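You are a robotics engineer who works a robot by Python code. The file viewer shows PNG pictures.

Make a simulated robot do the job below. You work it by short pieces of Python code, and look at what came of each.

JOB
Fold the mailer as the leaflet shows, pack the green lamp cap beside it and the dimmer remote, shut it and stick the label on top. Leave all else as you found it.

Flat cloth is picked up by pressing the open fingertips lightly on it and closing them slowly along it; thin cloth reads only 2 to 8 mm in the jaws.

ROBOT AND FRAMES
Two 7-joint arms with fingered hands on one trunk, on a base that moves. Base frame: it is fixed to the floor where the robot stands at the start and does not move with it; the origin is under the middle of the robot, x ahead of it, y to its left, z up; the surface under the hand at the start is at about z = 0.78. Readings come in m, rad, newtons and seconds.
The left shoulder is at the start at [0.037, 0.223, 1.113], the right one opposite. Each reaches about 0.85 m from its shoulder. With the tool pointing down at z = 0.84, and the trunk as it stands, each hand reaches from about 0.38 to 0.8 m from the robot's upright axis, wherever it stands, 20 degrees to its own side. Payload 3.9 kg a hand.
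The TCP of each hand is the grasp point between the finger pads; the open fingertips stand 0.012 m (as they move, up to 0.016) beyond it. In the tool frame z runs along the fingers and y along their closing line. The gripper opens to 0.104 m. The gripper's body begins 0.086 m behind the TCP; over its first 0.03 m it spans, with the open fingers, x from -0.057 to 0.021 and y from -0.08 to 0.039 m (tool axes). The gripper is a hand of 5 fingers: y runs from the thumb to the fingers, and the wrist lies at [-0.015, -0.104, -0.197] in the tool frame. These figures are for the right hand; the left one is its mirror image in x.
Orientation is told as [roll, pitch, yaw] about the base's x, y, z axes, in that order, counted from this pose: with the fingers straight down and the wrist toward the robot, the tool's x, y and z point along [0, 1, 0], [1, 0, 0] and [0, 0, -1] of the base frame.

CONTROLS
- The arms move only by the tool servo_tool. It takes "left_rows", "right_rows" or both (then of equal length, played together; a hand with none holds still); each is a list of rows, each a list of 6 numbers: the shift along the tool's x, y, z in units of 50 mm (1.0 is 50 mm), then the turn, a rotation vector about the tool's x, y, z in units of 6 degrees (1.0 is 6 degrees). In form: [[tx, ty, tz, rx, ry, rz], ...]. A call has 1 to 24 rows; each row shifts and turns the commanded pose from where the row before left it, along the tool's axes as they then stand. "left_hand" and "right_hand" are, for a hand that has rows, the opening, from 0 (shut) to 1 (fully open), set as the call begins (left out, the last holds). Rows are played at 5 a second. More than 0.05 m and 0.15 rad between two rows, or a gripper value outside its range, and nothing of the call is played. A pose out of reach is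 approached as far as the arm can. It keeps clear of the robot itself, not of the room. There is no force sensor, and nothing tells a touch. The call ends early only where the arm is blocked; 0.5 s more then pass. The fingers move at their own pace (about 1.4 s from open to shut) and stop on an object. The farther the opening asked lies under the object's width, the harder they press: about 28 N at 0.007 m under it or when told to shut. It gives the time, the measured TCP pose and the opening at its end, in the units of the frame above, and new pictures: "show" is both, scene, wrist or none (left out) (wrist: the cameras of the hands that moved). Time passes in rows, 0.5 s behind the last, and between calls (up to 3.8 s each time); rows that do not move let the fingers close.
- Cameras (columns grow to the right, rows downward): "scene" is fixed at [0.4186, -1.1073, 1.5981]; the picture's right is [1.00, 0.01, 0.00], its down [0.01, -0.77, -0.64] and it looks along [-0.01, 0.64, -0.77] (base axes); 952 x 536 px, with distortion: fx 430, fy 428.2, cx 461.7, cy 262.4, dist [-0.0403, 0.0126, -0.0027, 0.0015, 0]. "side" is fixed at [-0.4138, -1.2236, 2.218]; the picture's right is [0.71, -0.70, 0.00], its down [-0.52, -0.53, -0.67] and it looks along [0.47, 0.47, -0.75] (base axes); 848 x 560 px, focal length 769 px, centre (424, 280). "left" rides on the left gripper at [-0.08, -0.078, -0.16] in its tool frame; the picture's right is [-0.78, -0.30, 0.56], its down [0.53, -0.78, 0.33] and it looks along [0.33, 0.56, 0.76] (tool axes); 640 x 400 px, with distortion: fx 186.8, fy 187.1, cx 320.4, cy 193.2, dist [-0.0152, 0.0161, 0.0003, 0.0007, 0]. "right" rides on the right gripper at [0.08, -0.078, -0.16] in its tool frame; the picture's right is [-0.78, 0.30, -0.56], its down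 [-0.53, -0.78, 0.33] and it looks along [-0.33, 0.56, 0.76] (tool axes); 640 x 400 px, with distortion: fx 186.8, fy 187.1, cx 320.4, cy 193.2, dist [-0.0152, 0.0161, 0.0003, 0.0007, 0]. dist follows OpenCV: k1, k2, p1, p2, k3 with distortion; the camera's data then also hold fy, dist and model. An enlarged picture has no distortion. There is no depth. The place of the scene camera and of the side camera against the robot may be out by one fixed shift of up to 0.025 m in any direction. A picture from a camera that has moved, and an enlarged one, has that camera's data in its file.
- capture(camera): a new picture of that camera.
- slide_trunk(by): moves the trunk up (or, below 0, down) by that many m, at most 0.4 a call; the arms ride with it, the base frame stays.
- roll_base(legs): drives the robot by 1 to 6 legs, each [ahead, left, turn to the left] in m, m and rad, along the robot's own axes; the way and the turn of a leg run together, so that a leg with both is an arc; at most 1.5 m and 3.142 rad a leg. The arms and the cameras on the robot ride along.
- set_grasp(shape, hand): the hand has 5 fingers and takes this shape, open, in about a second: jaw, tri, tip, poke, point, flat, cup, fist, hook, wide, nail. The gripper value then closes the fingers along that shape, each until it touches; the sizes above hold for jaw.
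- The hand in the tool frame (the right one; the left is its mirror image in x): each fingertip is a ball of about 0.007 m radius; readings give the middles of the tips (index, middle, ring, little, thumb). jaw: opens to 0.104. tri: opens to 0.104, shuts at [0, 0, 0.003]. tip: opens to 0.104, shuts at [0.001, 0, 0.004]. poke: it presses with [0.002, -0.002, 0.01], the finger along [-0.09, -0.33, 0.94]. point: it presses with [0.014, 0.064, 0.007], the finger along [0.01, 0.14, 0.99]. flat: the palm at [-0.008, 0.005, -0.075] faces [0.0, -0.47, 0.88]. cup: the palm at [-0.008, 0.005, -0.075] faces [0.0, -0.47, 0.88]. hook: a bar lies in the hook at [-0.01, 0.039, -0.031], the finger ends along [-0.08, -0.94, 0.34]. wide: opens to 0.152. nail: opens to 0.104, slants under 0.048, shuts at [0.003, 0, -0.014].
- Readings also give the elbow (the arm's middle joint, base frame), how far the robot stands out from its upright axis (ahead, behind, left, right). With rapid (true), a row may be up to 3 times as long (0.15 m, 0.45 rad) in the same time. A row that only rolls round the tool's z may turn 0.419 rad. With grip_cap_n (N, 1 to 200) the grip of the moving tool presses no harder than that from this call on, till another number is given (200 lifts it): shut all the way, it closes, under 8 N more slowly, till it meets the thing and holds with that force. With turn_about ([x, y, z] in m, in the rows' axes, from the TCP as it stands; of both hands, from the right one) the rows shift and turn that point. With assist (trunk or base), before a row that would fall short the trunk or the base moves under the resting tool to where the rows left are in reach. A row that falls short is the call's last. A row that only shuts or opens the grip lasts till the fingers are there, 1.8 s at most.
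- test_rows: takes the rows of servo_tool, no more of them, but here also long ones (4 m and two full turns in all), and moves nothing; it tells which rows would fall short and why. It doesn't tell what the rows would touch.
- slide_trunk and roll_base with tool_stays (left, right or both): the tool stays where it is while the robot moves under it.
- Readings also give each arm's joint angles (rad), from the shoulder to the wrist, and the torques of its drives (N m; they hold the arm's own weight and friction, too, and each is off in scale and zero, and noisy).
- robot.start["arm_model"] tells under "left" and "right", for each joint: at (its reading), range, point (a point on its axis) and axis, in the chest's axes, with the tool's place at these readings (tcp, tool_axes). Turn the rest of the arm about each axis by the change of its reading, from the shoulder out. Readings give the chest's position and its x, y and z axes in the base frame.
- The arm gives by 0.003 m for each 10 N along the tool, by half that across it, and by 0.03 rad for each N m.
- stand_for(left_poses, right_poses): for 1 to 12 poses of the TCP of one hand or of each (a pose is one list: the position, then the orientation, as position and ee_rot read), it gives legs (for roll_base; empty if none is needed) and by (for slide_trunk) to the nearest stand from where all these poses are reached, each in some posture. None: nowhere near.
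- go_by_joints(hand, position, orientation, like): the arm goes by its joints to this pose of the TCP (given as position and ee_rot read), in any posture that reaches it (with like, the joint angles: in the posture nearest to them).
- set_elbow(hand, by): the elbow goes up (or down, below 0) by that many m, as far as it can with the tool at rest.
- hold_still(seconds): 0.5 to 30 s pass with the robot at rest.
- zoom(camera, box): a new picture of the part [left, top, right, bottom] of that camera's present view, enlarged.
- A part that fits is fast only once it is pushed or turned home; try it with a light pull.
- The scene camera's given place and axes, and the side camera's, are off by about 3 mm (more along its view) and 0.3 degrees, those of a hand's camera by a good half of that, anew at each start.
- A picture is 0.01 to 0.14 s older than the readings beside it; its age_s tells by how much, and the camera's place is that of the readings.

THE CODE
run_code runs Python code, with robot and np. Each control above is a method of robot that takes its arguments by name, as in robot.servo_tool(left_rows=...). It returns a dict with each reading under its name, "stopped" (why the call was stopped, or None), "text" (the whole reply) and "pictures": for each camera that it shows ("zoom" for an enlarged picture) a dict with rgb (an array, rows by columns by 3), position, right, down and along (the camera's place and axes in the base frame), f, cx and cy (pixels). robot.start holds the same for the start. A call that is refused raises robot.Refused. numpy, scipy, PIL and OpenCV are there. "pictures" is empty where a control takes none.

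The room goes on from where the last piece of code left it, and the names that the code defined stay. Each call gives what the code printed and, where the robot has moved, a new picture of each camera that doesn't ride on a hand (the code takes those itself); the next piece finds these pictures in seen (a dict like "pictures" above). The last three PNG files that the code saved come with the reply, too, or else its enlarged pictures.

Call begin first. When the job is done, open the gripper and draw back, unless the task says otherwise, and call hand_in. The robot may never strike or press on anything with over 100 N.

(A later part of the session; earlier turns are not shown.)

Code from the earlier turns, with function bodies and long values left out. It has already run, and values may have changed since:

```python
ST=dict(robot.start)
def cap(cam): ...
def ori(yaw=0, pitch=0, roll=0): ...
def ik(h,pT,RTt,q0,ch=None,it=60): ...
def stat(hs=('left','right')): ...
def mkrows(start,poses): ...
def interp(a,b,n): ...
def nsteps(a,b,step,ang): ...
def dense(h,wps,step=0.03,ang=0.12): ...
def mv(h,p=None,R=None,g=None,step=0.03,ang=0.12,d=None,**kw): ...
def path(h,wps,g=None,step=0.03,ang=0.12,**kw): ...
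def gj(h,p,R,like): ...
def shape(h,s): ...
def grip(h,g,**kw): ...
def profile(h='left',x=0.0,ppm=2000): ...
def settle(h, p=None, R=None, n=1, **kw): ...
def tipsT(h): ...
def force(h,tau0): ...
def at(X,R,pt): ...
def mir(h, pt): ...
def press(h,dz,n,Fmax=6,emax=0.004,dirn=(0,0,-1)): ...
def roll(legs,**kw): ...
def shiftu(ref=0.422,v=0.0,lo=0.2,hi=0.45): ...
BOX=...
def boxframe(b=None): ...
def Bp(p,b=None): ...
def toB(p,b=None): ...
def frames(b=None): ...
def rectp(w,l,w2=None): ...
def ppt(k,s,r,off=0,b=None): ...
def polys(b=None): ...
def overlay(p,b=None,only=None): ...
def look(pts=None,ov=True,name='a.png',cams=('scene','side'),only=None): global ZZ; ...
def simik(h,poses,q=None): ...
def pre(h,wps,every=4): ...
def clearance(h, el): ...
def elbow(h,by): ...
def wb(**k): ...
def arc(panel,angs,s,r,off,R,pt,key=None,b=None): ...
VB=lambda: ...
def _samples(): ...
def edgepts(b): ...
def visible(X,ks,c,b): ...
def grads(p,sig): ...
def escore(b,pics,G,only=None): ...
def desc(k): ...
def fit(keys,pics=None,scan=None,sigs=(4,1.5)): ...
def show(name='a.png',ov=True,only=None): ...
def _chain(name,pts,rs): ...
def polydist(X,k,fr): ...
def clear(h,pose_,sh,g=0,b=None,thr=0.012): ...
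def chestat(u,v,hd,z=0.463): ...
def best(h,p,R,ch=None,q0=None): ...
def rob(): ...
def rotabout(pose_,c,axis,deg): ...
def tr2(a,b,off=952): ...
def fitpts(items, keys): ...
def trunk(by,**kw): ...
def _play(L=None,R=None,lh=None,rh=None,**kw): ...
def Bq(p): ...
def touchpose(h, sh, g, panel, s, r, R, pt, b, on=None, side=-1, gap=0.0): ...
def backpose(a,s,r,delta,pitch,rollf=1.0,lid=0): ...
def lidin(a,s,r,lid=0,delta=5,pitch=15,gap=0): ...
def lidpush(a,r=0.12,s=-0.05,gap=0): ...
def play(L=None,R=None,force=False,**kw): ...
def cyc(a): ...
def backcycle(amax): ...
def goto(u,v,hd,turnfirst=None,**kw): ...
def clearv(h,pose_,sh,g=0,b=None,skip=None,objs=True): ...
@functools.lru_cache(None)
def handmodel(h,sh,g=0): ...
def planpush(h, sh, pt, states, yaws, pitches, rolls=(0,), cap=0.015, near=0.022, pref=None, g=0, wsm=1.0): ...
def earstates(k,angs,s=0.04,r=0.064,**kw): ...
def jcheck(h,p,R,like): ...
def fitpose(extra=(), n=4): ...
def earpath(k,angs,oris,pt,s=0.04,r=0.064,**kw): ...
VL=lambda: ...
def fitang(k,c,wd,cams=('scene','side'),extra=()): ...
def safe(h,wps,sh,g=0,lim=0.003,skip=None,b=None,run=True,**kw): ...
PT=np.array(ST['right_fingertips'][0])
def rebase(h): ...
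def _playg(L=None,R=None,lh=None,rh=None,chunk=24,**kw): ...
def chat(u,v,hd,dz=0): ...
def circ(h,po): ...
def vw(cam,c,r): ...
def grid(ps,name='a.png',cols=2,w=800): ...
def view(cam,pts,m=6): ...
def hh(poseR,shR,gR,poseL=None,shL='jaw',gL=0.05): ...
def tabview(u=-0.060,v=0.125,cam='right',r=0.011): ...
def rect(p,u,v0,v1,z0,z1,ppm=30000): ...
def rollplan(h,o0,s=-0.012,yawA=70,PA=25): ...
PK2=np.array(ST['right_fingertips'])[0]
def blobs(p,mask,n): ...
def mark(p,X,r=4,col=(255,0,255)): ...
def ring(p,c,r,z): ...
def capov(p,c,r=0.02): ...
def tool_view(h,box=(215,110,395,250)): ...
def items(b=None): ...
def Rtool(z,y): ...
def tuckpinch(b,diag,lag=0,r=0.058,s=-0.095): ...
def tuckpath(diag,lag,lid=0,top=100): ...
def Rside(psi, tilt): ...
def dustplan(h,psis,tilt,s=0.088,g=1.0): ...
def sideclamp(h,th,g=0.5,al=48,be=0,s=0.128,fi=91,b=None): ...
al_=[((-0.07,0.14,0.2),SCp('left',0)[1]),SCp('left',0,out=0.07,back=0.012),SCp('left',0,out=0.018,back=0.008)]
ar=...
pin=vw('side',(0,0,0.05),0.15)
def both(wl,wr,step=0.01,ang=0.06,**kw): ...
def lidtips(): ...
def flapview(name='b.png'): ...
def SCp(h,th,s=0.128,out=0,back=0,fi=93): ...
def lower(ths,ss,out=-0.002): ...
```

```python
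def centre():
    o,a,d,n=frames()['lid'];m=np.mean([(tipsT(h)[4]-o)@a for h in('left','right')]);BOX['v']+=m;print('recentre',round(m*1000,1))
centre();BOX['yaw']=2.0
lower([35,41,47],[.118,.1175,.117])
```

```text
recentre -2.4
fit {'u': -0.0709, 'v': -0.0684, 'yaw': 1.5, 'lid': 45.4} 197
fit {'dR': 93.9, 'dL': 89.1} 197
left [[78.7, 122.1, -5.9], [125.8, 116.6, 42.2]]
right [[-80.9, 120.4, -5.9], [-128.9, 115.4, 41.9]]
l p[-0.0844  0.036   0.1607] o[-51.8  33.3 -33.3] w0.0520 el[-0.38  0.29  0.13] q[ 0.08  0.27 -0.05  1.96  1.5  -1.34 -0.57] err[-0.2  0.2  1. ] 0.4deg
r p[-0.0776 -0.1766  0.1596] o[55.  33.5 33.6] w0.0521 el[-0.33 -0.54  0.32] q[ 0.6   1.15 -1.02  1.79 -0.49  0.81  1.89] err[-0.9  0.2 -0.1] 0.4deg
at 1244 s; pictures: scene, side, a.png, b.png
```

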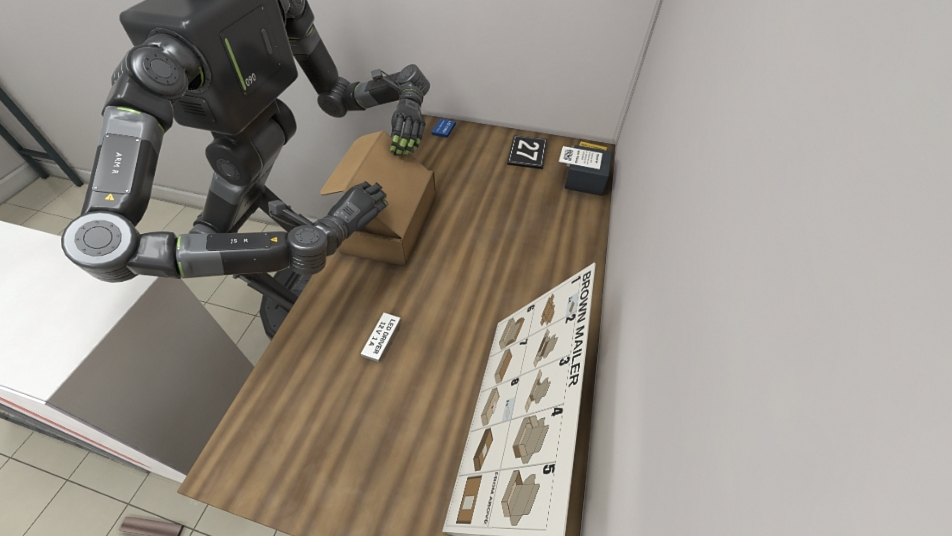

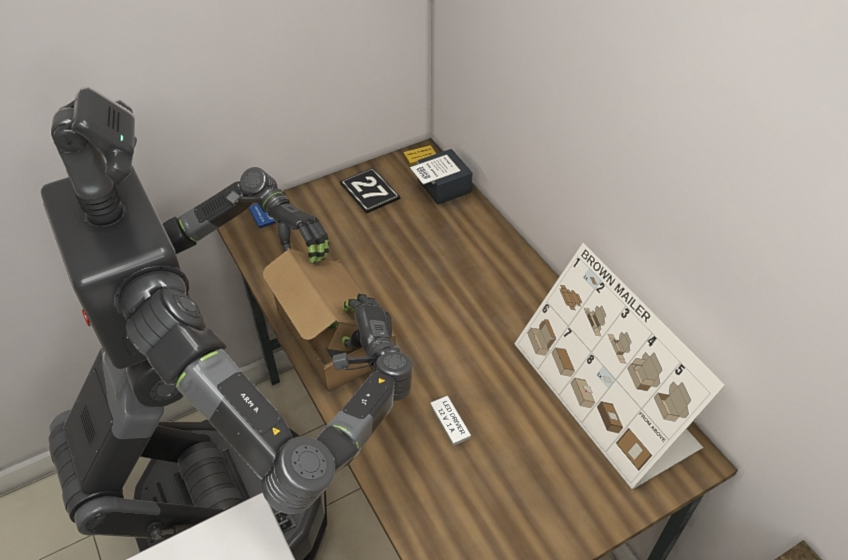

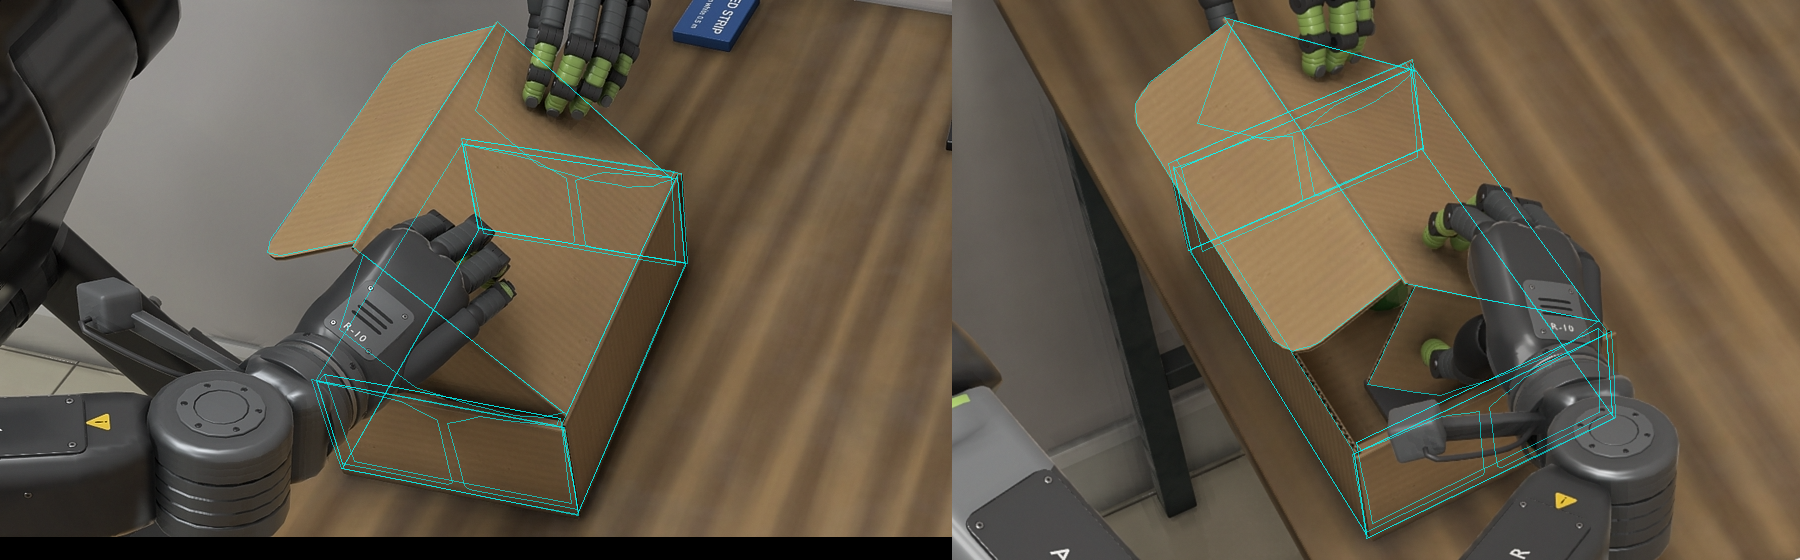

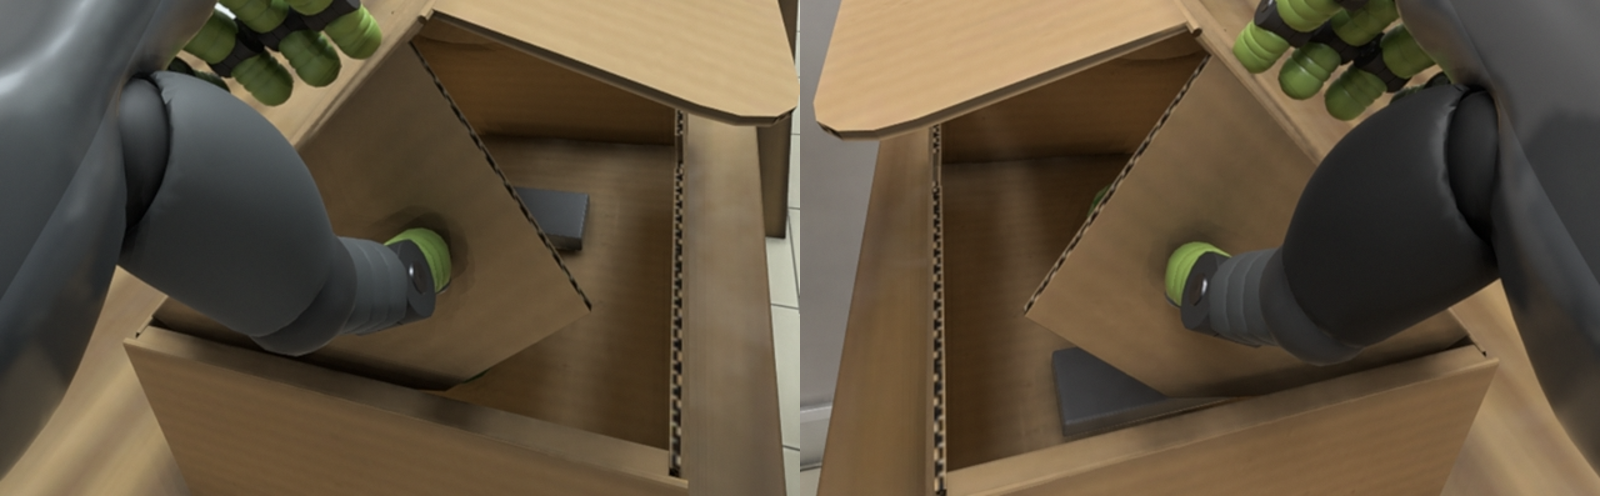

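```python
centre();BOX['yaw']=1.8
for h in('left','right'): print(clear(h,SCp(h,60,.119,-0.002),'jaw',0.5,wb(lid=59,dL=93,dR=93),thr=0.02))
lower([53,59.5],[.118,.119])
```

```text
recentre -1.5
lid/index_tip:-3 dL/thumb_tip:-2 sL/thumb_tip:16 iL/thumb_tip:17 oL/thumb_tip:17
lid/index_tip:-3 dR/thumb_tip:-2 sR/thumb_tip:16 iR/thumb_tip:17 oR/thumb_tip:17
fit {'u': -0.0738, 'v': -0.0685, 'yaw': 1.2, 'lid': 57.1} 155
fit {'dR': 99.7, 'dL': 79.2} 149
left [[79.5, 124.1, -5.5], [126.9, 116.8, 42.6]]
right [[-81.8, 122.1, -4.3], [-129.0, 115.0, 42.3]]
l p[-0.0999  0.0369  0.1401] o[-59.8  40.7 -20. ] w0.0516 el[-0.42  0.28  0.12] q[-0.05  0.25 -0.03  2.    1.52 -1.28 -0.88] err[-0.4  1.4  1.8] 0.5deg
r p[-0.0935 -0.177   0.1388] o[62.8 40.5 20.3] w0.0524 el[-0.35 -0.54  0.31] q[ 0.42  1.17 -0.93  1.84 -0.42  0.75  1.55] err[-0.6  0.   0.5] 0.4deg
at 1245 s; pictures: scene, side, a.png, b.png
```

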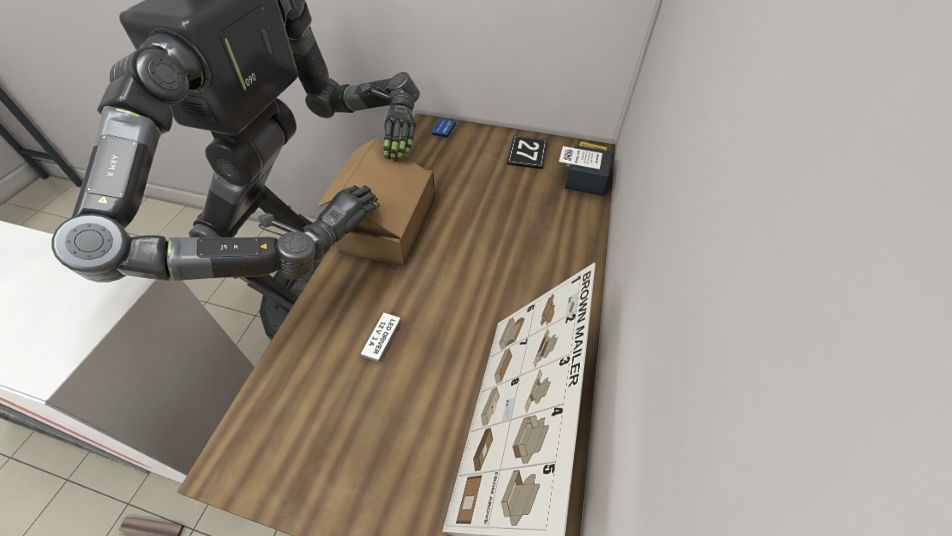

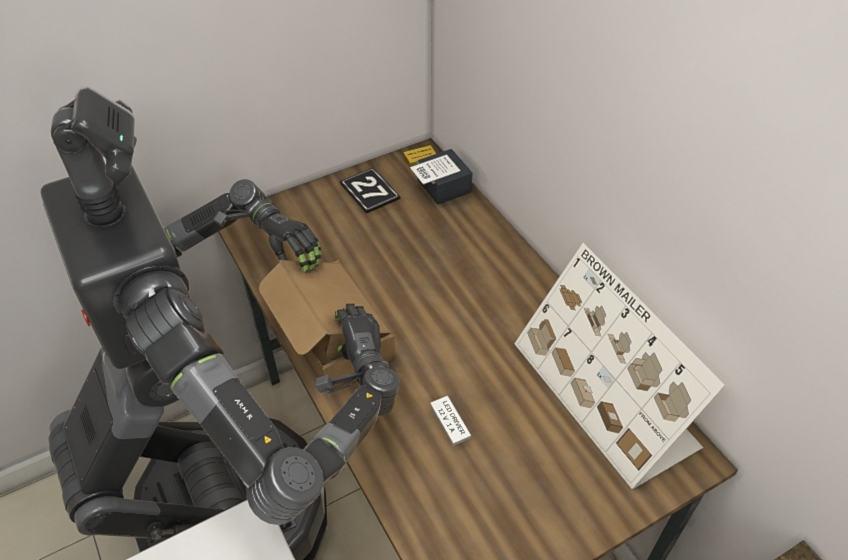

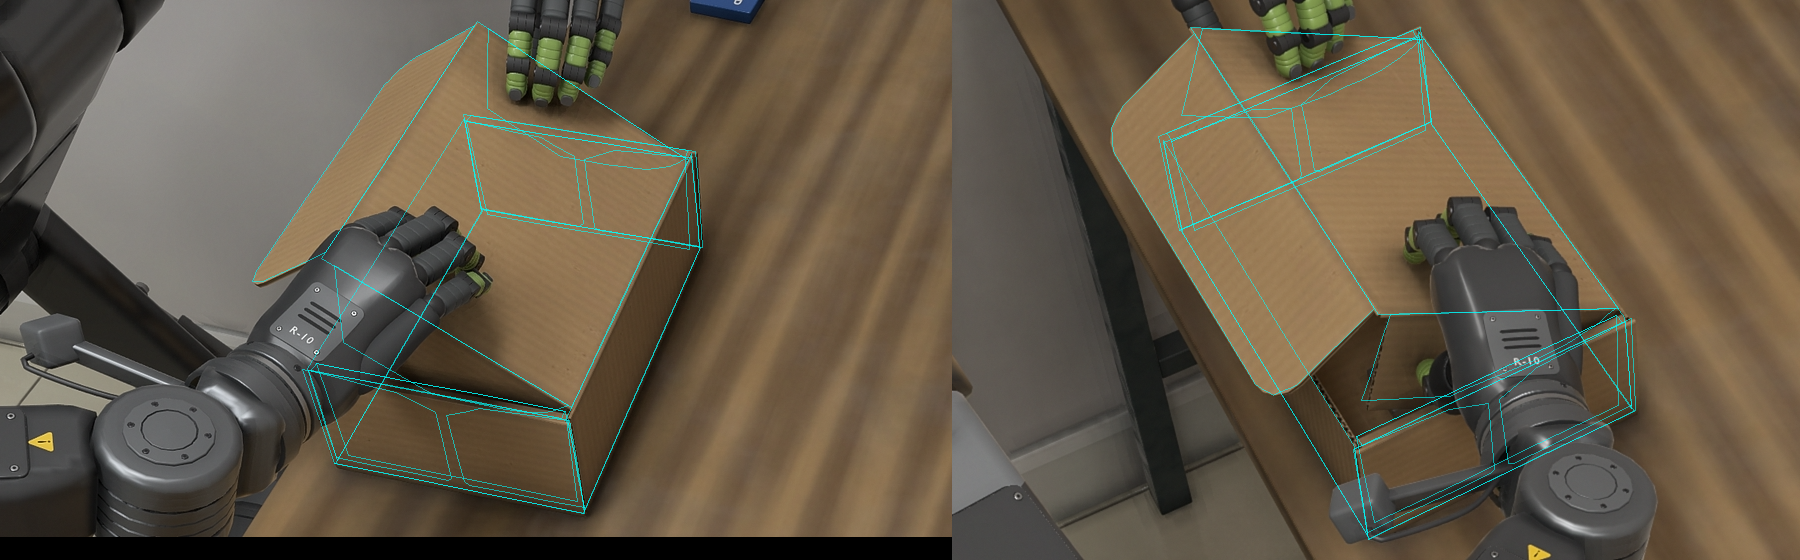

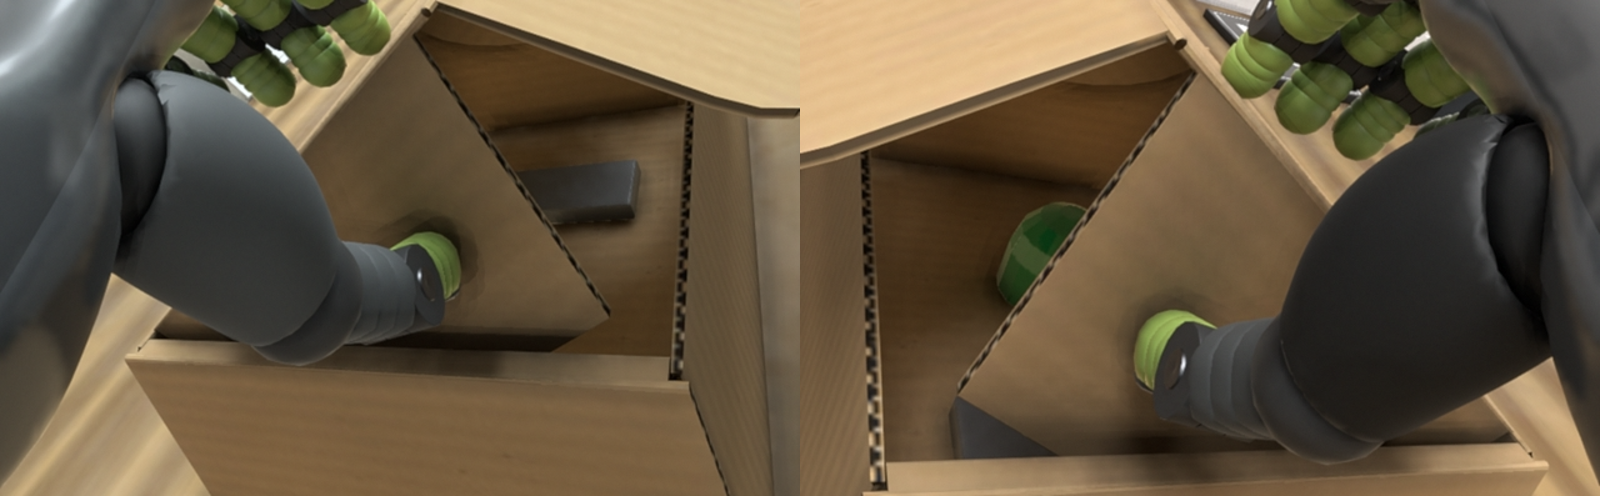

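```python
BOX.update(dL=89,dR=89,v=-0.0695,yaw=1.6,u=-0.073)
both([SCp('left',59,.119,0.012)],[SCp('right',59,.119,0.012)],step=0.005)
both([SCp('left',51,.119,0.012)],[SCp('right',51,.119,0.012)],step=0.005)
BOX.update(lid=53);look(ov=False);fit(['u','v','yaw','lid'],scan={'lid':7});show();lidtips();flapview();stat()
```

```text
fit {'u': -0.0755, 'v': -0.0709, 'yaw': 1.2, 'lid': 49.5} 179
left [[94.4, 121.3, -6.9], [142.3, 114.8, 40.9]]
right [[-92.9, 121.4, -6.9], [-140.3, 115.4, 40.3]]
l p[-0.0917  0.0499  0.1536] o[-54.7  35.9 -29.2] w0.0516 el[-0.39  0.3   0.13] q[ 0.03  0.3  -0.03  1.97  1.55 -1.33 -0.68] err[ 1.7 -0.4 -0.5] 0.5deg
r p[-0.0864 -0.1905  0.1539] o[57.3 36.  29.4] w0.0524 el[-0.34 -0.54  0.33] q[ 0.52  1.19 -0.98  1.8  -0.44  0.82  1.75] err[ 0.2 -0.2 -0.2] 0.2deg
at 1248 s; pictures: scene, side, a.png, b.png
```

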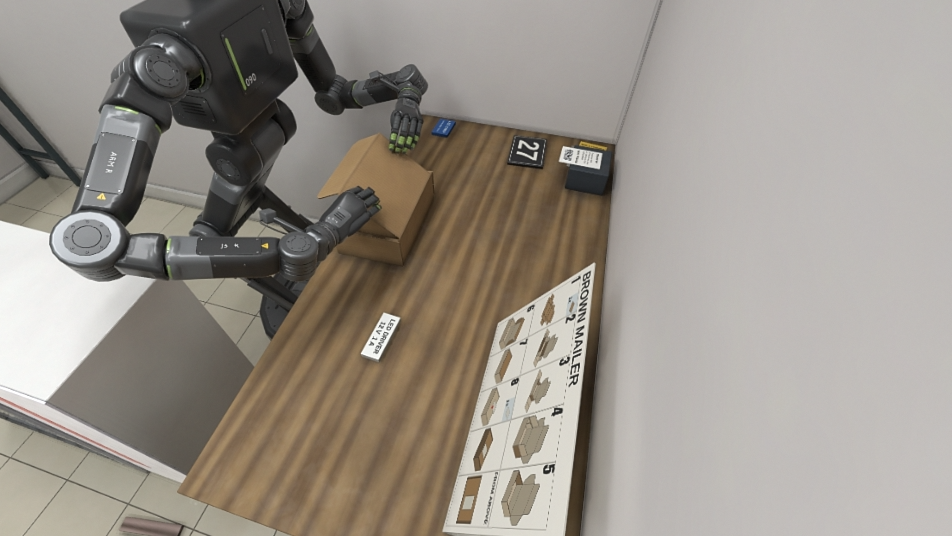

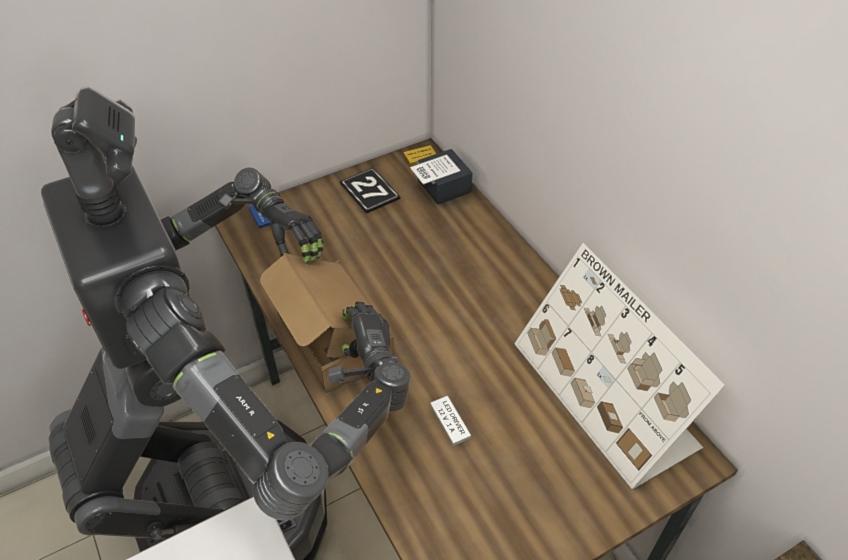

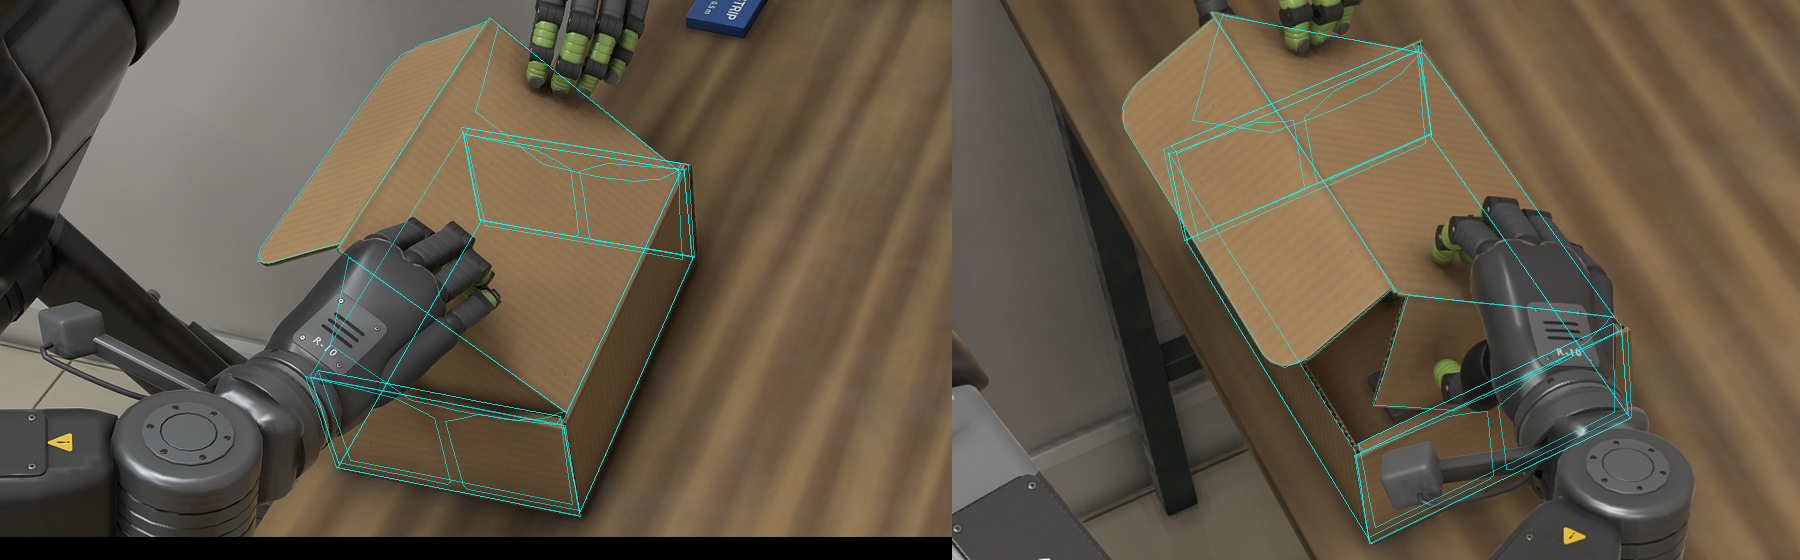

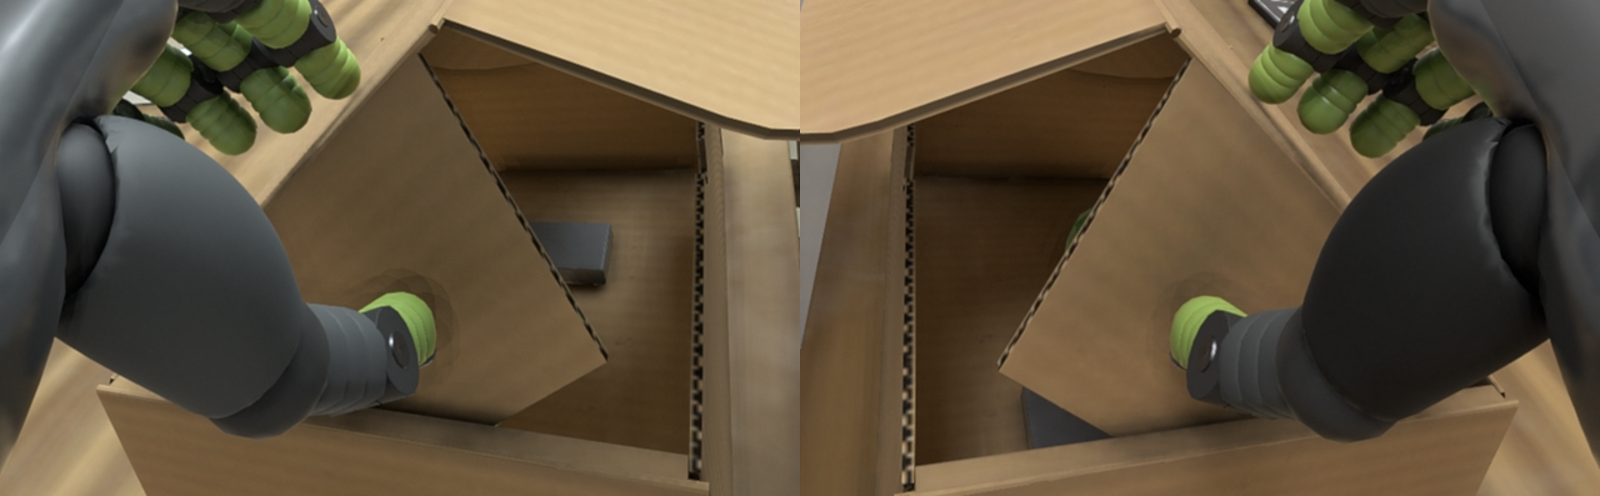

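```python
items()
def backclamp(R,g,th,vB=0.05,b=None,gap=0.0):
    b=dict(b or BOX,lid=th);Fr=frames(b);o,a,d,n=Fr['lid'];oB,aB,dB,nB=Fr['B']
    nm,P,rad=handmodel('left','jaw',g);th_=np.char.startswith(nm,'thumb');fg=np.array([x.split('_')[0] in('index','middle','ring','little') for x in nm]);X=P@R.T
    i=np.where(fg)[0][np.argmax(X[fg]@nB+rad[fg])];j=np.where(th_)[0][np.argmax(X[th_]@n+rad[th_])]
    # p.nB = oB.nB - X[i].nB - r ; p.n = o.n - X[j].n - r ; finger at vB
    A=np.array([nB,n,a]);rhs=[oB@nB-X[i]@nB-rad[i]+0.0003-gap,o@n-X[j]@n-rad[j]+0.0003-gap,o@a+vB-X[i]@a]
    p=np.linalg.solve(A,rhs)
    return (p,R),b,(nm[i],round((p+X[i]-oB)@dB,3)),(nm[j],round((p+X[j]-o)@d,3),round((p+X[j]-o)@a,3))
res=[]
qL=np.array(ST['left_joint angles'])
for g in(0.7,0.85,1.0):
 for yw_ in(-30,-15,0,15,30):
  for pt_ in(-50,-40,-30,-20):
   for ro in(-70,-55,-40,-25):
    R=ori(yw_,pt_,ro);po,b,f,t=backclamp(R,g,58)
    if not(0.055<f[1]<0.08 and t[1]>0.05 and abs(t[2])<0.11 and 'tip' in f[0] and 'tip' in t[0]): continue
    q,e,_=ik('left',po[0],R,qL)
    if e>0.002: continue
    res.append((abs(q[5]),g,yw_,pt_,ro,f,t,q.round(2)))
res.sort(key=lambda x:x[0])
for r in res[:25]: print(r[1:])
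```

```text
(0.7, -15, -20, -70, (np.str_('little_tip'), np.float64(0.073)), (np.str_('thumb_tip'), np.float64(0.079), np.float64(0.041)), array([ 0.23,  0.09, -0.2 ,  1.71,  1.06, -1.3 ,  0.65]))
(0.85, -15, -20, -70, (np.str_('little_tip'), np.float64(0.077)), (np.str_('thumb_tip'), np.float64(0.095), np.float64(0.045)), array([ 0.21,  0.1 , -0.2 ,  1.75,  1.06, -1.31,  0.67]))
(0.7, -15, -30, -70, (np.str_('little_tip'), np.float64(0.056)), (np.str_('thumb_tip'), np.float64(0.065), np.float64(0.038)), array([ 0.3 ,  0.09, -0.23,  1.61,  1.03, -1.38,  0.78]))
(0.85, -15, -30, -70, (np.str_('little_tip'), np.float64(0.056)), (np.str_('thumb_tip'), np.float64(0.08), np.float64(0.042)), array([ 0.29,  0.09, -0.22,  1.65,  1.03, -1.39,  0.79]))
(1.0, -15, -30, -70, (np.str_('little_tip'), np.float64(0.056)), (np.str_('thumb_tip'), np.float64(0.096), np.float64(0.045)), array([ 0.27,  0.1 , -0.22,  1.68,  1.03, -1.4 ,  0.81]))
(0.7, 0, -30, -55, (np.str_('little_tip'), np.float64(0.063)), (np.str_('thumb_tip'), np.float64(0.064), np.float64(0.015)), array([ 0.27, -0.03, -0.25,  1.77,  0.63, -1.48,  0.94]))
(0.7, -30, -30, -70, (np.str_('ring_tip'), np.float64(0.063)), (np.str_('thumb_tip'), np.float64(0.063), np.float64(0.071)), array([ 0.46,  0.16, -0.29,  1.4 ,  1.24, -1.52,  0.56]))
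(0.85, -30, -30, -70, (np.str_('ring_tip'), np.float64(0.062)), (np.str_('thumb_tip'), np.float64(0.077), np.float64(0.078)), array([ 0.44,  0.17, -0.28,  1.43,  1.25, -1.53,  0.58]))
(1.0, -30, -30, -70, (np.str_('ring_tip'), np.float64(0.061)), (np.str_('thumb_tip'), np.float64(0.091), np.float64(0.085)), array([ 0.43,  0.19, -0.28,  1.47,  1.26, -1.53,  0.59]))
(0.7, -15, -30, -55, (np.str_('ring_tip'), np.float64(0.07)), (np.str_('thumb_tip'), np.float64(0.072), np.float64(0.05)), array([ 0.4 ,  0.11, -0.3 ,  1.65,  0.91, -1.54,  0.77]))
(0.85, -15, -30, -55, (np.str_('ring_tip'), np.float64(0.071)), (np.str_('thumb_tip'), np.float64(0.087), np.float64(0.054)), array([ 0.38,  0.12, -0.29,  1.69,  0.92, -1.56,  0.79]))
(1.0, -15, -30, -55, (np.str_('ring_tip'), np.float64(0.071)), (np.str_('thumb_tip'), np.float64(0.102), np.float64(0.058)), array([ 0.37,  0.13, -0.29,  1.72,  0.92, -1.57,  0.81]))
(0.7, -30, -30, -55, (np.str_('middle_tip'), np.float64(0.078)), (np.str_('thumb_tip'), np.float64(0.069), np.float64(0.082)), array([ 0.53,  0.18, -0.36,  1.47,  1.12, -1.63,  0.55]))
(0.85, -30, -30, -55, (np.str_('middle_tip'), np.float64(0.077)), (np.str_('thumb_tip'), np.float64(0.083), np.float64(0.089)), array([ 0.52,  0.19, -0.36,  1.5 ,  1.12, -1.64,  0.56]))
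(1.0, -30, -30, -55, (np.str_('middle_tip'), np.float64(0.076)), (np.str_('thumb_tip'), np.float64(0.096), np.float64(0.096)), array([ 0.51,  0.21, -0.35,  1.53,  1.13, -1.65,  0.58]))
(0.7, 0, -30, -40, (np.str_('little_tip'), np.float64(0.075)), (np.str_('thumb_tip'), np.float64(0.071), np.float64(0.009)), array([ 0.39, -0.06, -0.34,  1.74,  0.49, -1.67,  0.92]))
(0.85, 0, -30, -40, (np.str_('little_tip'), np.float64(0.076)), (np.str_('thumb_tip'), np.float64(0.087), np.float64(0.009)), array([ 0.38, -0.06, -0.35,  1.77,  0.49, -1.69,  0.93]))
(0.7, -15, -30, -40, (np.str_('ring_tip'), np.float64(0.078)), (np.str_('thumb_tip'), np.float64(0.077), np.float64(0.046)), array([ 0.5 ,  0.08, -0.4 ,  1.65,  0.77, -1.69,  0.75]))
(0.85, -15, -30, -40, (np.str_('ring_tip'), np.float64(0.078)), (np.str_('thumb_tip'), np.float64(0.092), np.float64(0.05)), array([ 0.49,  0.09, -0.39,  1.69,  0.77, -1.71,  0.76]))
(0.7, 0, -40, -40, (np.str_('little_tip'), np.float64(0.059)), (np.str_('thumb_tip'), np.float64(0.058), np.float64(0.009)), array([ 0.49, -0.04, -0.35,  1.57,  0.6 , -1.72,  0.98]))
(1.0, -15, -30, -40, (np.str_('ring_tip'), np.float64(0.078)), (np.str_('thumb_tip'), np.float64(0.107), np.float64(0.054)), array([ 0.48,  0.09, -0.39,  1.72,  0.77, -1.73,  0.78]))
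(0.85, 0, -40, -40, (np.str_('little_tip'), np.float64(0.056)), (np.str_('thumb_tip'), np.float64(0.072), np.float64(0.009)), array([ 0.47, -0.04, -0.35,  1.6 ,  0.6 , -1.73,  0.99]))
(0.7, -15, -40, -40, (np.str_('ring_tip'), np.float64(0.061)), (np.str_('thumb_tip'), np.float64(0.064), np.float64(0.043)), array([ 0.59,  0.06, -0.42,  1.46,  0.82, -1.75,  0.79]))
(0.85, -15, -40, -40, (np.str_('ring_tip'), np.float64(0.058)), (np.str_('thumb_tip'), np.float64(0.078), np.float64(0.046)), array([ 0.58,  0.07, -0.42,  1.49,  0.82, -1.77,  0.8 ]))
(0.7, -30, -40, -40, (np.str_('index_tip'), np.float64(0.072)), (np.str_('thumb_tip'), np.float64(0.06), np.float64(0.09)), array([ 0.7 ,  0.14, -0.5 ,  1.32,  0.99, -1.8 ,  0.53]))
at 1248 s; pictures: none, as the robot has not moved
```

```python
RB=ori(-20,-31,-53)
poB,b,f,t=backclamp(RB,0.85,57,vB=0.015);print(poB[0].round(3),f,t,clear('left',poB,'jaw',0.85,b,thr=0.02));best('left',*poB)
poB2,b,f,t=backclamp(RB,0.85,70,vB=0.015);print(poB2[0].round(3),f,t,clear('left',poB2,'jaw',0.85,b,thr=0.02))
sts=[(57,66),(57,85),(57,105),(63,105),(68,103)]
qR=np.array(ST['right_joint angles']);res=[]
for sh,pt in(('poke',PK2),('point',PT)):
  nm,P_,r_=handmodel('right',sh,0);tm=np.linalg.norm(P_-pt,axis=1)<0.02
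  for yw_ in(0,20,40,60,80):
   for pt_ in(0,15,30,45,60):
    for ro in(-30,-15,0,15,30,45,60):
      R=ori(yw_,pt_,ro);m=9;wu=9;ok=True
      for th,ps in(sts[0],sts[2],sts[4]):
        b=wb(lid=th,tuck=ps);po=at(ppt('tuck',0.0,0.05,-0.007,b),R,pt);m=min(m,clearv('right',po,sh,0,b,{'tuck':tm}));w=po[0]+R@[-0.015,-0.104,-0.197];wu=min(wu,w[0])
        if m<0.006: ok=False;break
      if ok: res.append((round(wu,3),sh,yw_,pt_,ro,round(m*1000),w.round(2)))
res.sort(key=lambda x:-x[0])
for r in res[:20]: print(r)
```

```text
[-0.019 -0.06   0.117] (np.str_('ring_tip'), np.float64(0.071)) (np.str_('thumb_tip'), np.float64(0.087), np.float64(0.025)) lid/thumb_tip:-2 B/ring_tip:-2
left [ 1.14  0.55 -1.52  1.59  1.66 -0.75  1.02] el [-0.16  0.36  0.32] m0.93
left [ 1.38  0.53 -1.86  1.59 -1.21  0.53 -2.21] el [-0.13  0.35  0.38] m0.70
[-0.018 -0.06   0.096] (np.str_('ring_tip'), np.float64(0.05)) (np.str_('thumb_tip'), np.float64(0.076), np.float64(0.025)) B/ring_tip:-2 lid/thumb_tip:-2
at 1248 s; pictures: none, as the robot has not moved
```

```python
sts=[(57,66),(57,85),(57,105),(62,105),(66,104)];res=[]
for sh,pt in(('poke',PK2),('point',PT),('jaw',np.array([0.006,0.007,0.004]))):
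  nm,P_,r_=handmodel('right',sh,0);tm=np.linalg.norm(P_-pt,axis=1)<0.024
  for yw_ in(0,20,40,60,80):
   for pt_ in(0,15,30,45,60):
    for ro in(-30,-15,0,15,30,45,60):
      R=ori(yw_,pt_,ro);m=9;wu=9;ok=True
      for th,ps in(sts[0],sts[2],sts[4]):
        b=wb(lid=th,tuck=ps);po=at(ppt('tuck',0.0,0.048,-0.008,b),R,pt);m=min(m,clearv('right',po,sh,0,b,{'tuck':tm}));w=po[0]+R@[-0.015,-0.104,-0.197];wu=min(wu,w[0])
        if m<0.003: ok=False;break
      if ok: res.append((round(wu,3),sh,yw_,pt_,ro,round(m*1000),w.round(2)))
res.sort(key=lambda x:-x[0])
for r in res[:25]: print(r)
print(PT,PK2)
b=wb(lid=57,tuck=105);print(clear('right',at(ppt('tuck',0.0,0.048,-0.008,b),ori(20,30,0),PT),'point',0,b,thr=0.02))
```

```text
(np.float64(-0.291), 'point', 20, 0, 30, 8, array([-0.27, -0.25,  0.27]))
(np.float64(-0.307), 'point', 20, 0, 15, 11, array([-0.29, -0.2 ,  0.29]))
(np.float64(-0.32), 'point', 40, 0, -15, 11, array([-0.3 , -0.16,  0.31]))
(np.float64(-0.321), 'point', 40, 15, 0, 4, array([-0.3 , -0.23,  0.26]))
(np.float64(-0.324), 'point', 20, 0, 0, 11, array([-0.31, -0.16,  0.31]))
(np.float64(-0.324), 'point', 20, 15, 30, 7, array([-0.31, -0.26,  0.22]))
(np.float64(-0.324), 'point', 60, 0, -30, 8, array([-0.31, -0.18,  0.29]))
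(np.float64(-0.341), 'point', 20, 0, -15, 11, array([-0.32, -0.11,  0.31]))
(np.float64(-0.343), 'point', 0, 0, -30, 11, array([-0.33,  0.  ,  0.29]))
(np.float64(-0.343), 'point', 0, 0, -15, 11, array([-0.33, -0.05,  0.31]))
(np.float64(-0.343), 'point', 0, 0, 0, 11, array([-0.33, -0.1 ,  0.31]))
(np.float64(-0.343), 'point', 0, 0, 15, 11, array([-0.33, -0.15,  0.29]))
(np.float64(-0.343), 'point', 0, 0, 30, 11, array([-0.33, -0.2 ,  0.27]))
(np.float64(-0.343), 'point', 0, 0, 45, 11, array([-0.33, -0.23,  0.23]))
(np.float64(-0.343), 'point', 0, 0, 60, 4, array([-0.33, -0.26,  0.18]))
(np.float64(-0.344), 'poke', 60, 30, -30, 3, array([-0.33, -0.19,  0.21]))
(np.float64(-0.345), 'point', 40, 30, 0, 8, array([-0.33, -0.25,  0.2 ]))
(np.float64(-0.345), 'point', 60, 15, -30, 11, array([-0.33, -0.22,  0.24]))
(np.float64(-0.346), 'point', 20, 15, 15, 11, array([-0.33, -0.22,  0.24]))
(np.float64(-0.352), 'point', 40, 0, -30, 11, array([-0.34, -0.12,  0.29]))
(np.float64(-0.354), 'point', 40, 15, -15, 11, array([-0.34, -0.19,  0.26]))
(np.float64(-0.355), 'poke', 60, 45, -30, 9, array([-0.34, -0.21,  0.16]))
(np.float64(-0.358), 'poke', 60, 60, -30, 8, array([-0.34, -0.21,  0.11]))
(np.float64(-0.359), 'point', 20, 0, -30, 11, array([-0.34, -0.06,  0.29]))
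(np.float64(-0.359), 'point', 60, 30, -30, 12, array([-0.34, -0.24,  0.19]))
[ 0.0135  0.0619 -0.0002] [0.002  0.0044 0.004 ]
tuck/index_tip:-2
at 1248 s; pictures: none, as the robot has not moved
```

```python
for st in((-0.585,-0.02,0),(-0.56,-0.03,-12)):
    ch=chat(*st);print(st)
    best('left',*poB,ch=ch);best('left',*poB2,ch=ch)
    for o_ in((0,0,45),(20,15,30),(10,15,40),(0,25,45)):
        for th,ps in((57,66),(66,104)):
            b=wb(lid=th,tuck=ps);po=at(ppt('tuck',0.0,0.048,-0.008,b),ori(*o_),PT);print(o_,clear('right',po,'point',0,b,thr=0.015),hh(po,'point',0,poB,'jaw',0.85));best('right',*po,ch=ch)
```

```text
(-0.585, -0.02, 0)
left [ 1.02 -0.04 -0.43  0.58  1.08 -1.35  0.37] el [-0.29  0.18  0.28] m0.36
left [ 1.02 -0.04 -0.42  0.59  1.07 -1.35  0.37] el [-0.29  0.18  0.28] m0.36
left [ 1.03 -0.06 -0.42  0.48  1.08 -1.3   0.3 ] el [-0.29  0.18  0.29] m0.34
left [ 1.03 -0.07 -0.39  0.48  1.06 -1.3   0.29] el [-0.29  0.17  0.29] m0.33
(0, 0, 45) tuck/index_tip:-2 (106, 'index_tip', 'thumb_tip')
right [ 1.43  0.99 -2.11  2.34 -0.08 -0.67  2.49] el [-0.38 -0.51  0.4 ] m0.17
right [ 0.25  0.87 -0.74  2.34  0.49 -0.85  1.4 ] el [-0.51 -0.48  0.23] m0.17
(0, 0, 45) tuck/index_tip:-1 F/index_tip:11 (94, 'index_tip', 'thumb_tip')
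right [ 0.2   0.81 -0.76  2.18  0.47 -0.72  1.32] el [-0.52 -0.47  0.21] m0.33
right [ 1.56  0.79 -2.42  2.18 -0.42 -0.69  2.95] el [-0.33 -0.46  0.42] m0.05
(20, 15, 30) tuck/index_tip:-2 (106, 'index_tip', 'thumb_tip')
right [-0.08  0.31 -0.12  2.26  0.81 -1.17  0.13] el [-0.58 -0.34  0.13] m0.26
right [ 0.37  0.99 -0.86  2.26  0.6  -0.6   0.93] el [-0.5  -0.51  0.27] m0.26
(20, 15, 30) tuck/index_tip:-1 F/index_tip:11 (94, 'index_tip', 'thumb_tip')
right [ 0.37  0.94 -0.94  2.1   0.57 -0.48  0.88] el [-0.49 -0.5   0.25] m0.42
right [-0.07  0.39 -0.21  2.1   0.84 -0.97  0.08] el [-0.58 -0.36  0.14] m0.42
(10, 15, 40) tuck/index_tip:-2 (105, 'index_tip', 'thumb_tip')
right [ 0.25  0.97 -0.84  2.26  0.35 -0.52  1.25] el [-0.51 -0.5   0.25] m0.25
right [-0.08  0.62 -0.36  2.26  0.71 -0.76  0.6 ] el [-0.58 -0.43  0.17] m0.25
(10, 15, 40) tuck/index_tip:-1 F/index_tip:11 (94, 'index_tip', 'thumb_tip')
right [-0.05  0.62 -0.45  2.09  0.75 -0.6   0.52] el [-0.57 -0.43  0.17] m0.42
right [ 0.23  0.89 -0.88  2.09  0.34 -0.4   1.18] el [-0.51 -0.49  0.23] m0.42
(0, 25, 45) tuck/index_tip:-2 (105, 'index_tip', 'thumb_tip')
right [-0.3   0.39 -0.28  2.23  0.6  -0.52  0.4 ] el [-0.65 -0.36  0.15] m0.29
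right [ 0.1   0.88 -0.87  2.23 -0.45 -0.46  1.83] el [-0.54 -0.49  0.23] m0.29
(0, 25, 45) tuck/index_tip:-2 F/index_tip:12 (93, 'index_tip', 'thumb_tip')
right [ 0.01  0.75 -0.78  2.04 -0.46 -0.3   1.75] el [-0.56 -0.46  0.19] m0.47
right [-0.2   0.51 -0.44  2.04  0.48 -0.3   0.58] el [-0.62 -0.39  0.15] m0.47
(-0.56, -0.03, -12)
left [ 0.76  0.37 -0.53  1.19  1.26 -1.32  0.69] el [-0.26  0.25  0.23] m0.68
left [ 0.72  0.28 -0.36  1.18  1.13 -1.42  0.65] el [-0.27  0.22  0.21] m0.59
left [ 0.75  0.36 -0.53  1.14  1.26 -1.29  0.64] el [-0.26  0.24  0.22] m0.72
left [ 0.7   0.26 -0.34  1.14  1.1  -1.4   0.59] el [-0.27  0.22  0.21] m0.61
(0, 0, 45) tuck/index_tip:-2 (106, 'index_tip', 'thumb_tip')
right [ 0.27  0.59 -0.75  2.28  0.59 -1.    1.11] el [-0.55 -0.43  0.18] m0.24
right [ 1.35  0.78 -1.98  2.28  0.08 -0.65  2.3 ] el [-0.41 -0.51  0.38] m0.24
(0, 0, 45) tuck/index_tip:-1 F/index_tip:11 (94, 'index_tip', 'thumb_tip')
right [ 0.23  0.56 -0.78  2.12  0.59 -0.86  1.01] el [-0.55 -0.42  0.17] m0.40
right [ 1.5   0.6  -2.3   2.12 -0.31 -0.62  2.82] el [-0.36 -0.47  0.41] m0.18
(20, 15, 30) tuck/index_tip:-2 (106, 'index_tip', 'thumb_tip')
right [ 0.43  0.74 -0.9   2.19  0.75 -0.75  0.65] el [-0.53 -0.48  0.22] m0.32
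right [ 1.67  0.67 -2.37  2.2  -0.45 -0.51  2.52] el [-0.38 -0.49  0.45] m0.19
(20, 15, 30) tuck/index_tip:-1 F/index_tip:11 (94, 'index_tip', 'thumb_tip')
right [ 0.42  0.7  -0.97  2.03  0.76 -0.62  0.56] el [-0.53 -0.47  0.21] m0.48
right [ 1.55  0.6  -2.38  2.03 -0.63 -0.5   2.67] el [-0.36 -0.48  0.42] m0.19
(10, 15, 40) tuck/index_tip:-2 (105, 'index_tip', 'thumb_tip')
right [ 0.32  0.73 -0.89  2.2   0.6  -0.63  0.88] el [-0.55 -0.47  0.21] m0.31
right [ 1.58  0.66 -2.38  2.2  -0.62 -0.65  2.79] el [-0.37 -0.49  0.43] m0.19
(10, 15, 40) tuck/index_tip:-1 F/index_tip:11 (94, 'index_tip', 'thumb_tip')
right [ 0.33  0.7  -0.95  2.03  0.62 -0.49  0.8 ] el [-0.55 -0.46  0.2 ] m0.48
right [ 1.48  0.59 -2.4   2.03 -0.77 -0.64  2.93] el [-0.36 -0.47  0.4 ] m0.08
(0, 25, 45) tuck/index_tip:-2 (105, 'index_tip', 'thumb_tip')
right [ 0.16  0.69 -0.92  2.18 -0.02 -0.42  1.3 ] el [-0.59 -0.45  0.19] m0.34
right [ 1.46  0.54 -2.46  2.18 -0.82 -1.06  2.91] el [-0.35 -0.46  0.39] m0.09
(0, 25, 45) tuck/index_tip:-2 F/index_tip:12 (93, 'index_tip', 'thumb_tip')
right [ 0.13  0.62 -0.91  1.99 -0.02 -0.27  1.23] el [-0.59 -0.43  0.17] m0.52
right [-0.3  -0.24 -0.04  1.99  0.92 -0.97 -0.52] el [-0.65 -0.15  0.13] m0.16
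at 1248 s; pictures: none, as the robot has not moved
```

```python
goto(-0.565,-0.02,-12,turnfirst=False,tool_stays='both')
print(rob());stat()
look(ov=False);fit(['u','v','yaw','lid'],scan={'lid':7});show();lidtips()
```

```text
None robot at [-0.5594 -0.0175] -11.9
[ -0.5594  -0.0175 -11.8852]
l p[-0.09    0.0515  0.1541] o[-54.3  35.9 -29.5] w0.0516 el[-0.4   0.3   0.15] q[ 0.22  0.37  0.11  1.66  1.6  -1.32 -0.75] err[ 3.3  1.2 -0. ] 0.3deg
r p[-0.0856 -0.1888  0.1535] o[57.2 35.8 29.3] w0.0524 el[-0.39 -0.44  0.29] q[ 0.99  0.54 -1.13  1.01 -0.64  1.19  1.88] err[ 1.   1.5 -0.6] 0.2deg
fit {'u': -0.075, 'v': -0.0706, 'yaw': 1.0, 'lid': 49.6} 202
left [[95.8, 121.0, -8.2], [143.4, 114.9, 40.0]]
right [[-91.5, 120.4, -7.3], [-139.1, 114.8, 39.9]]
at 1254 s; pictures: scene, side, a.png
```

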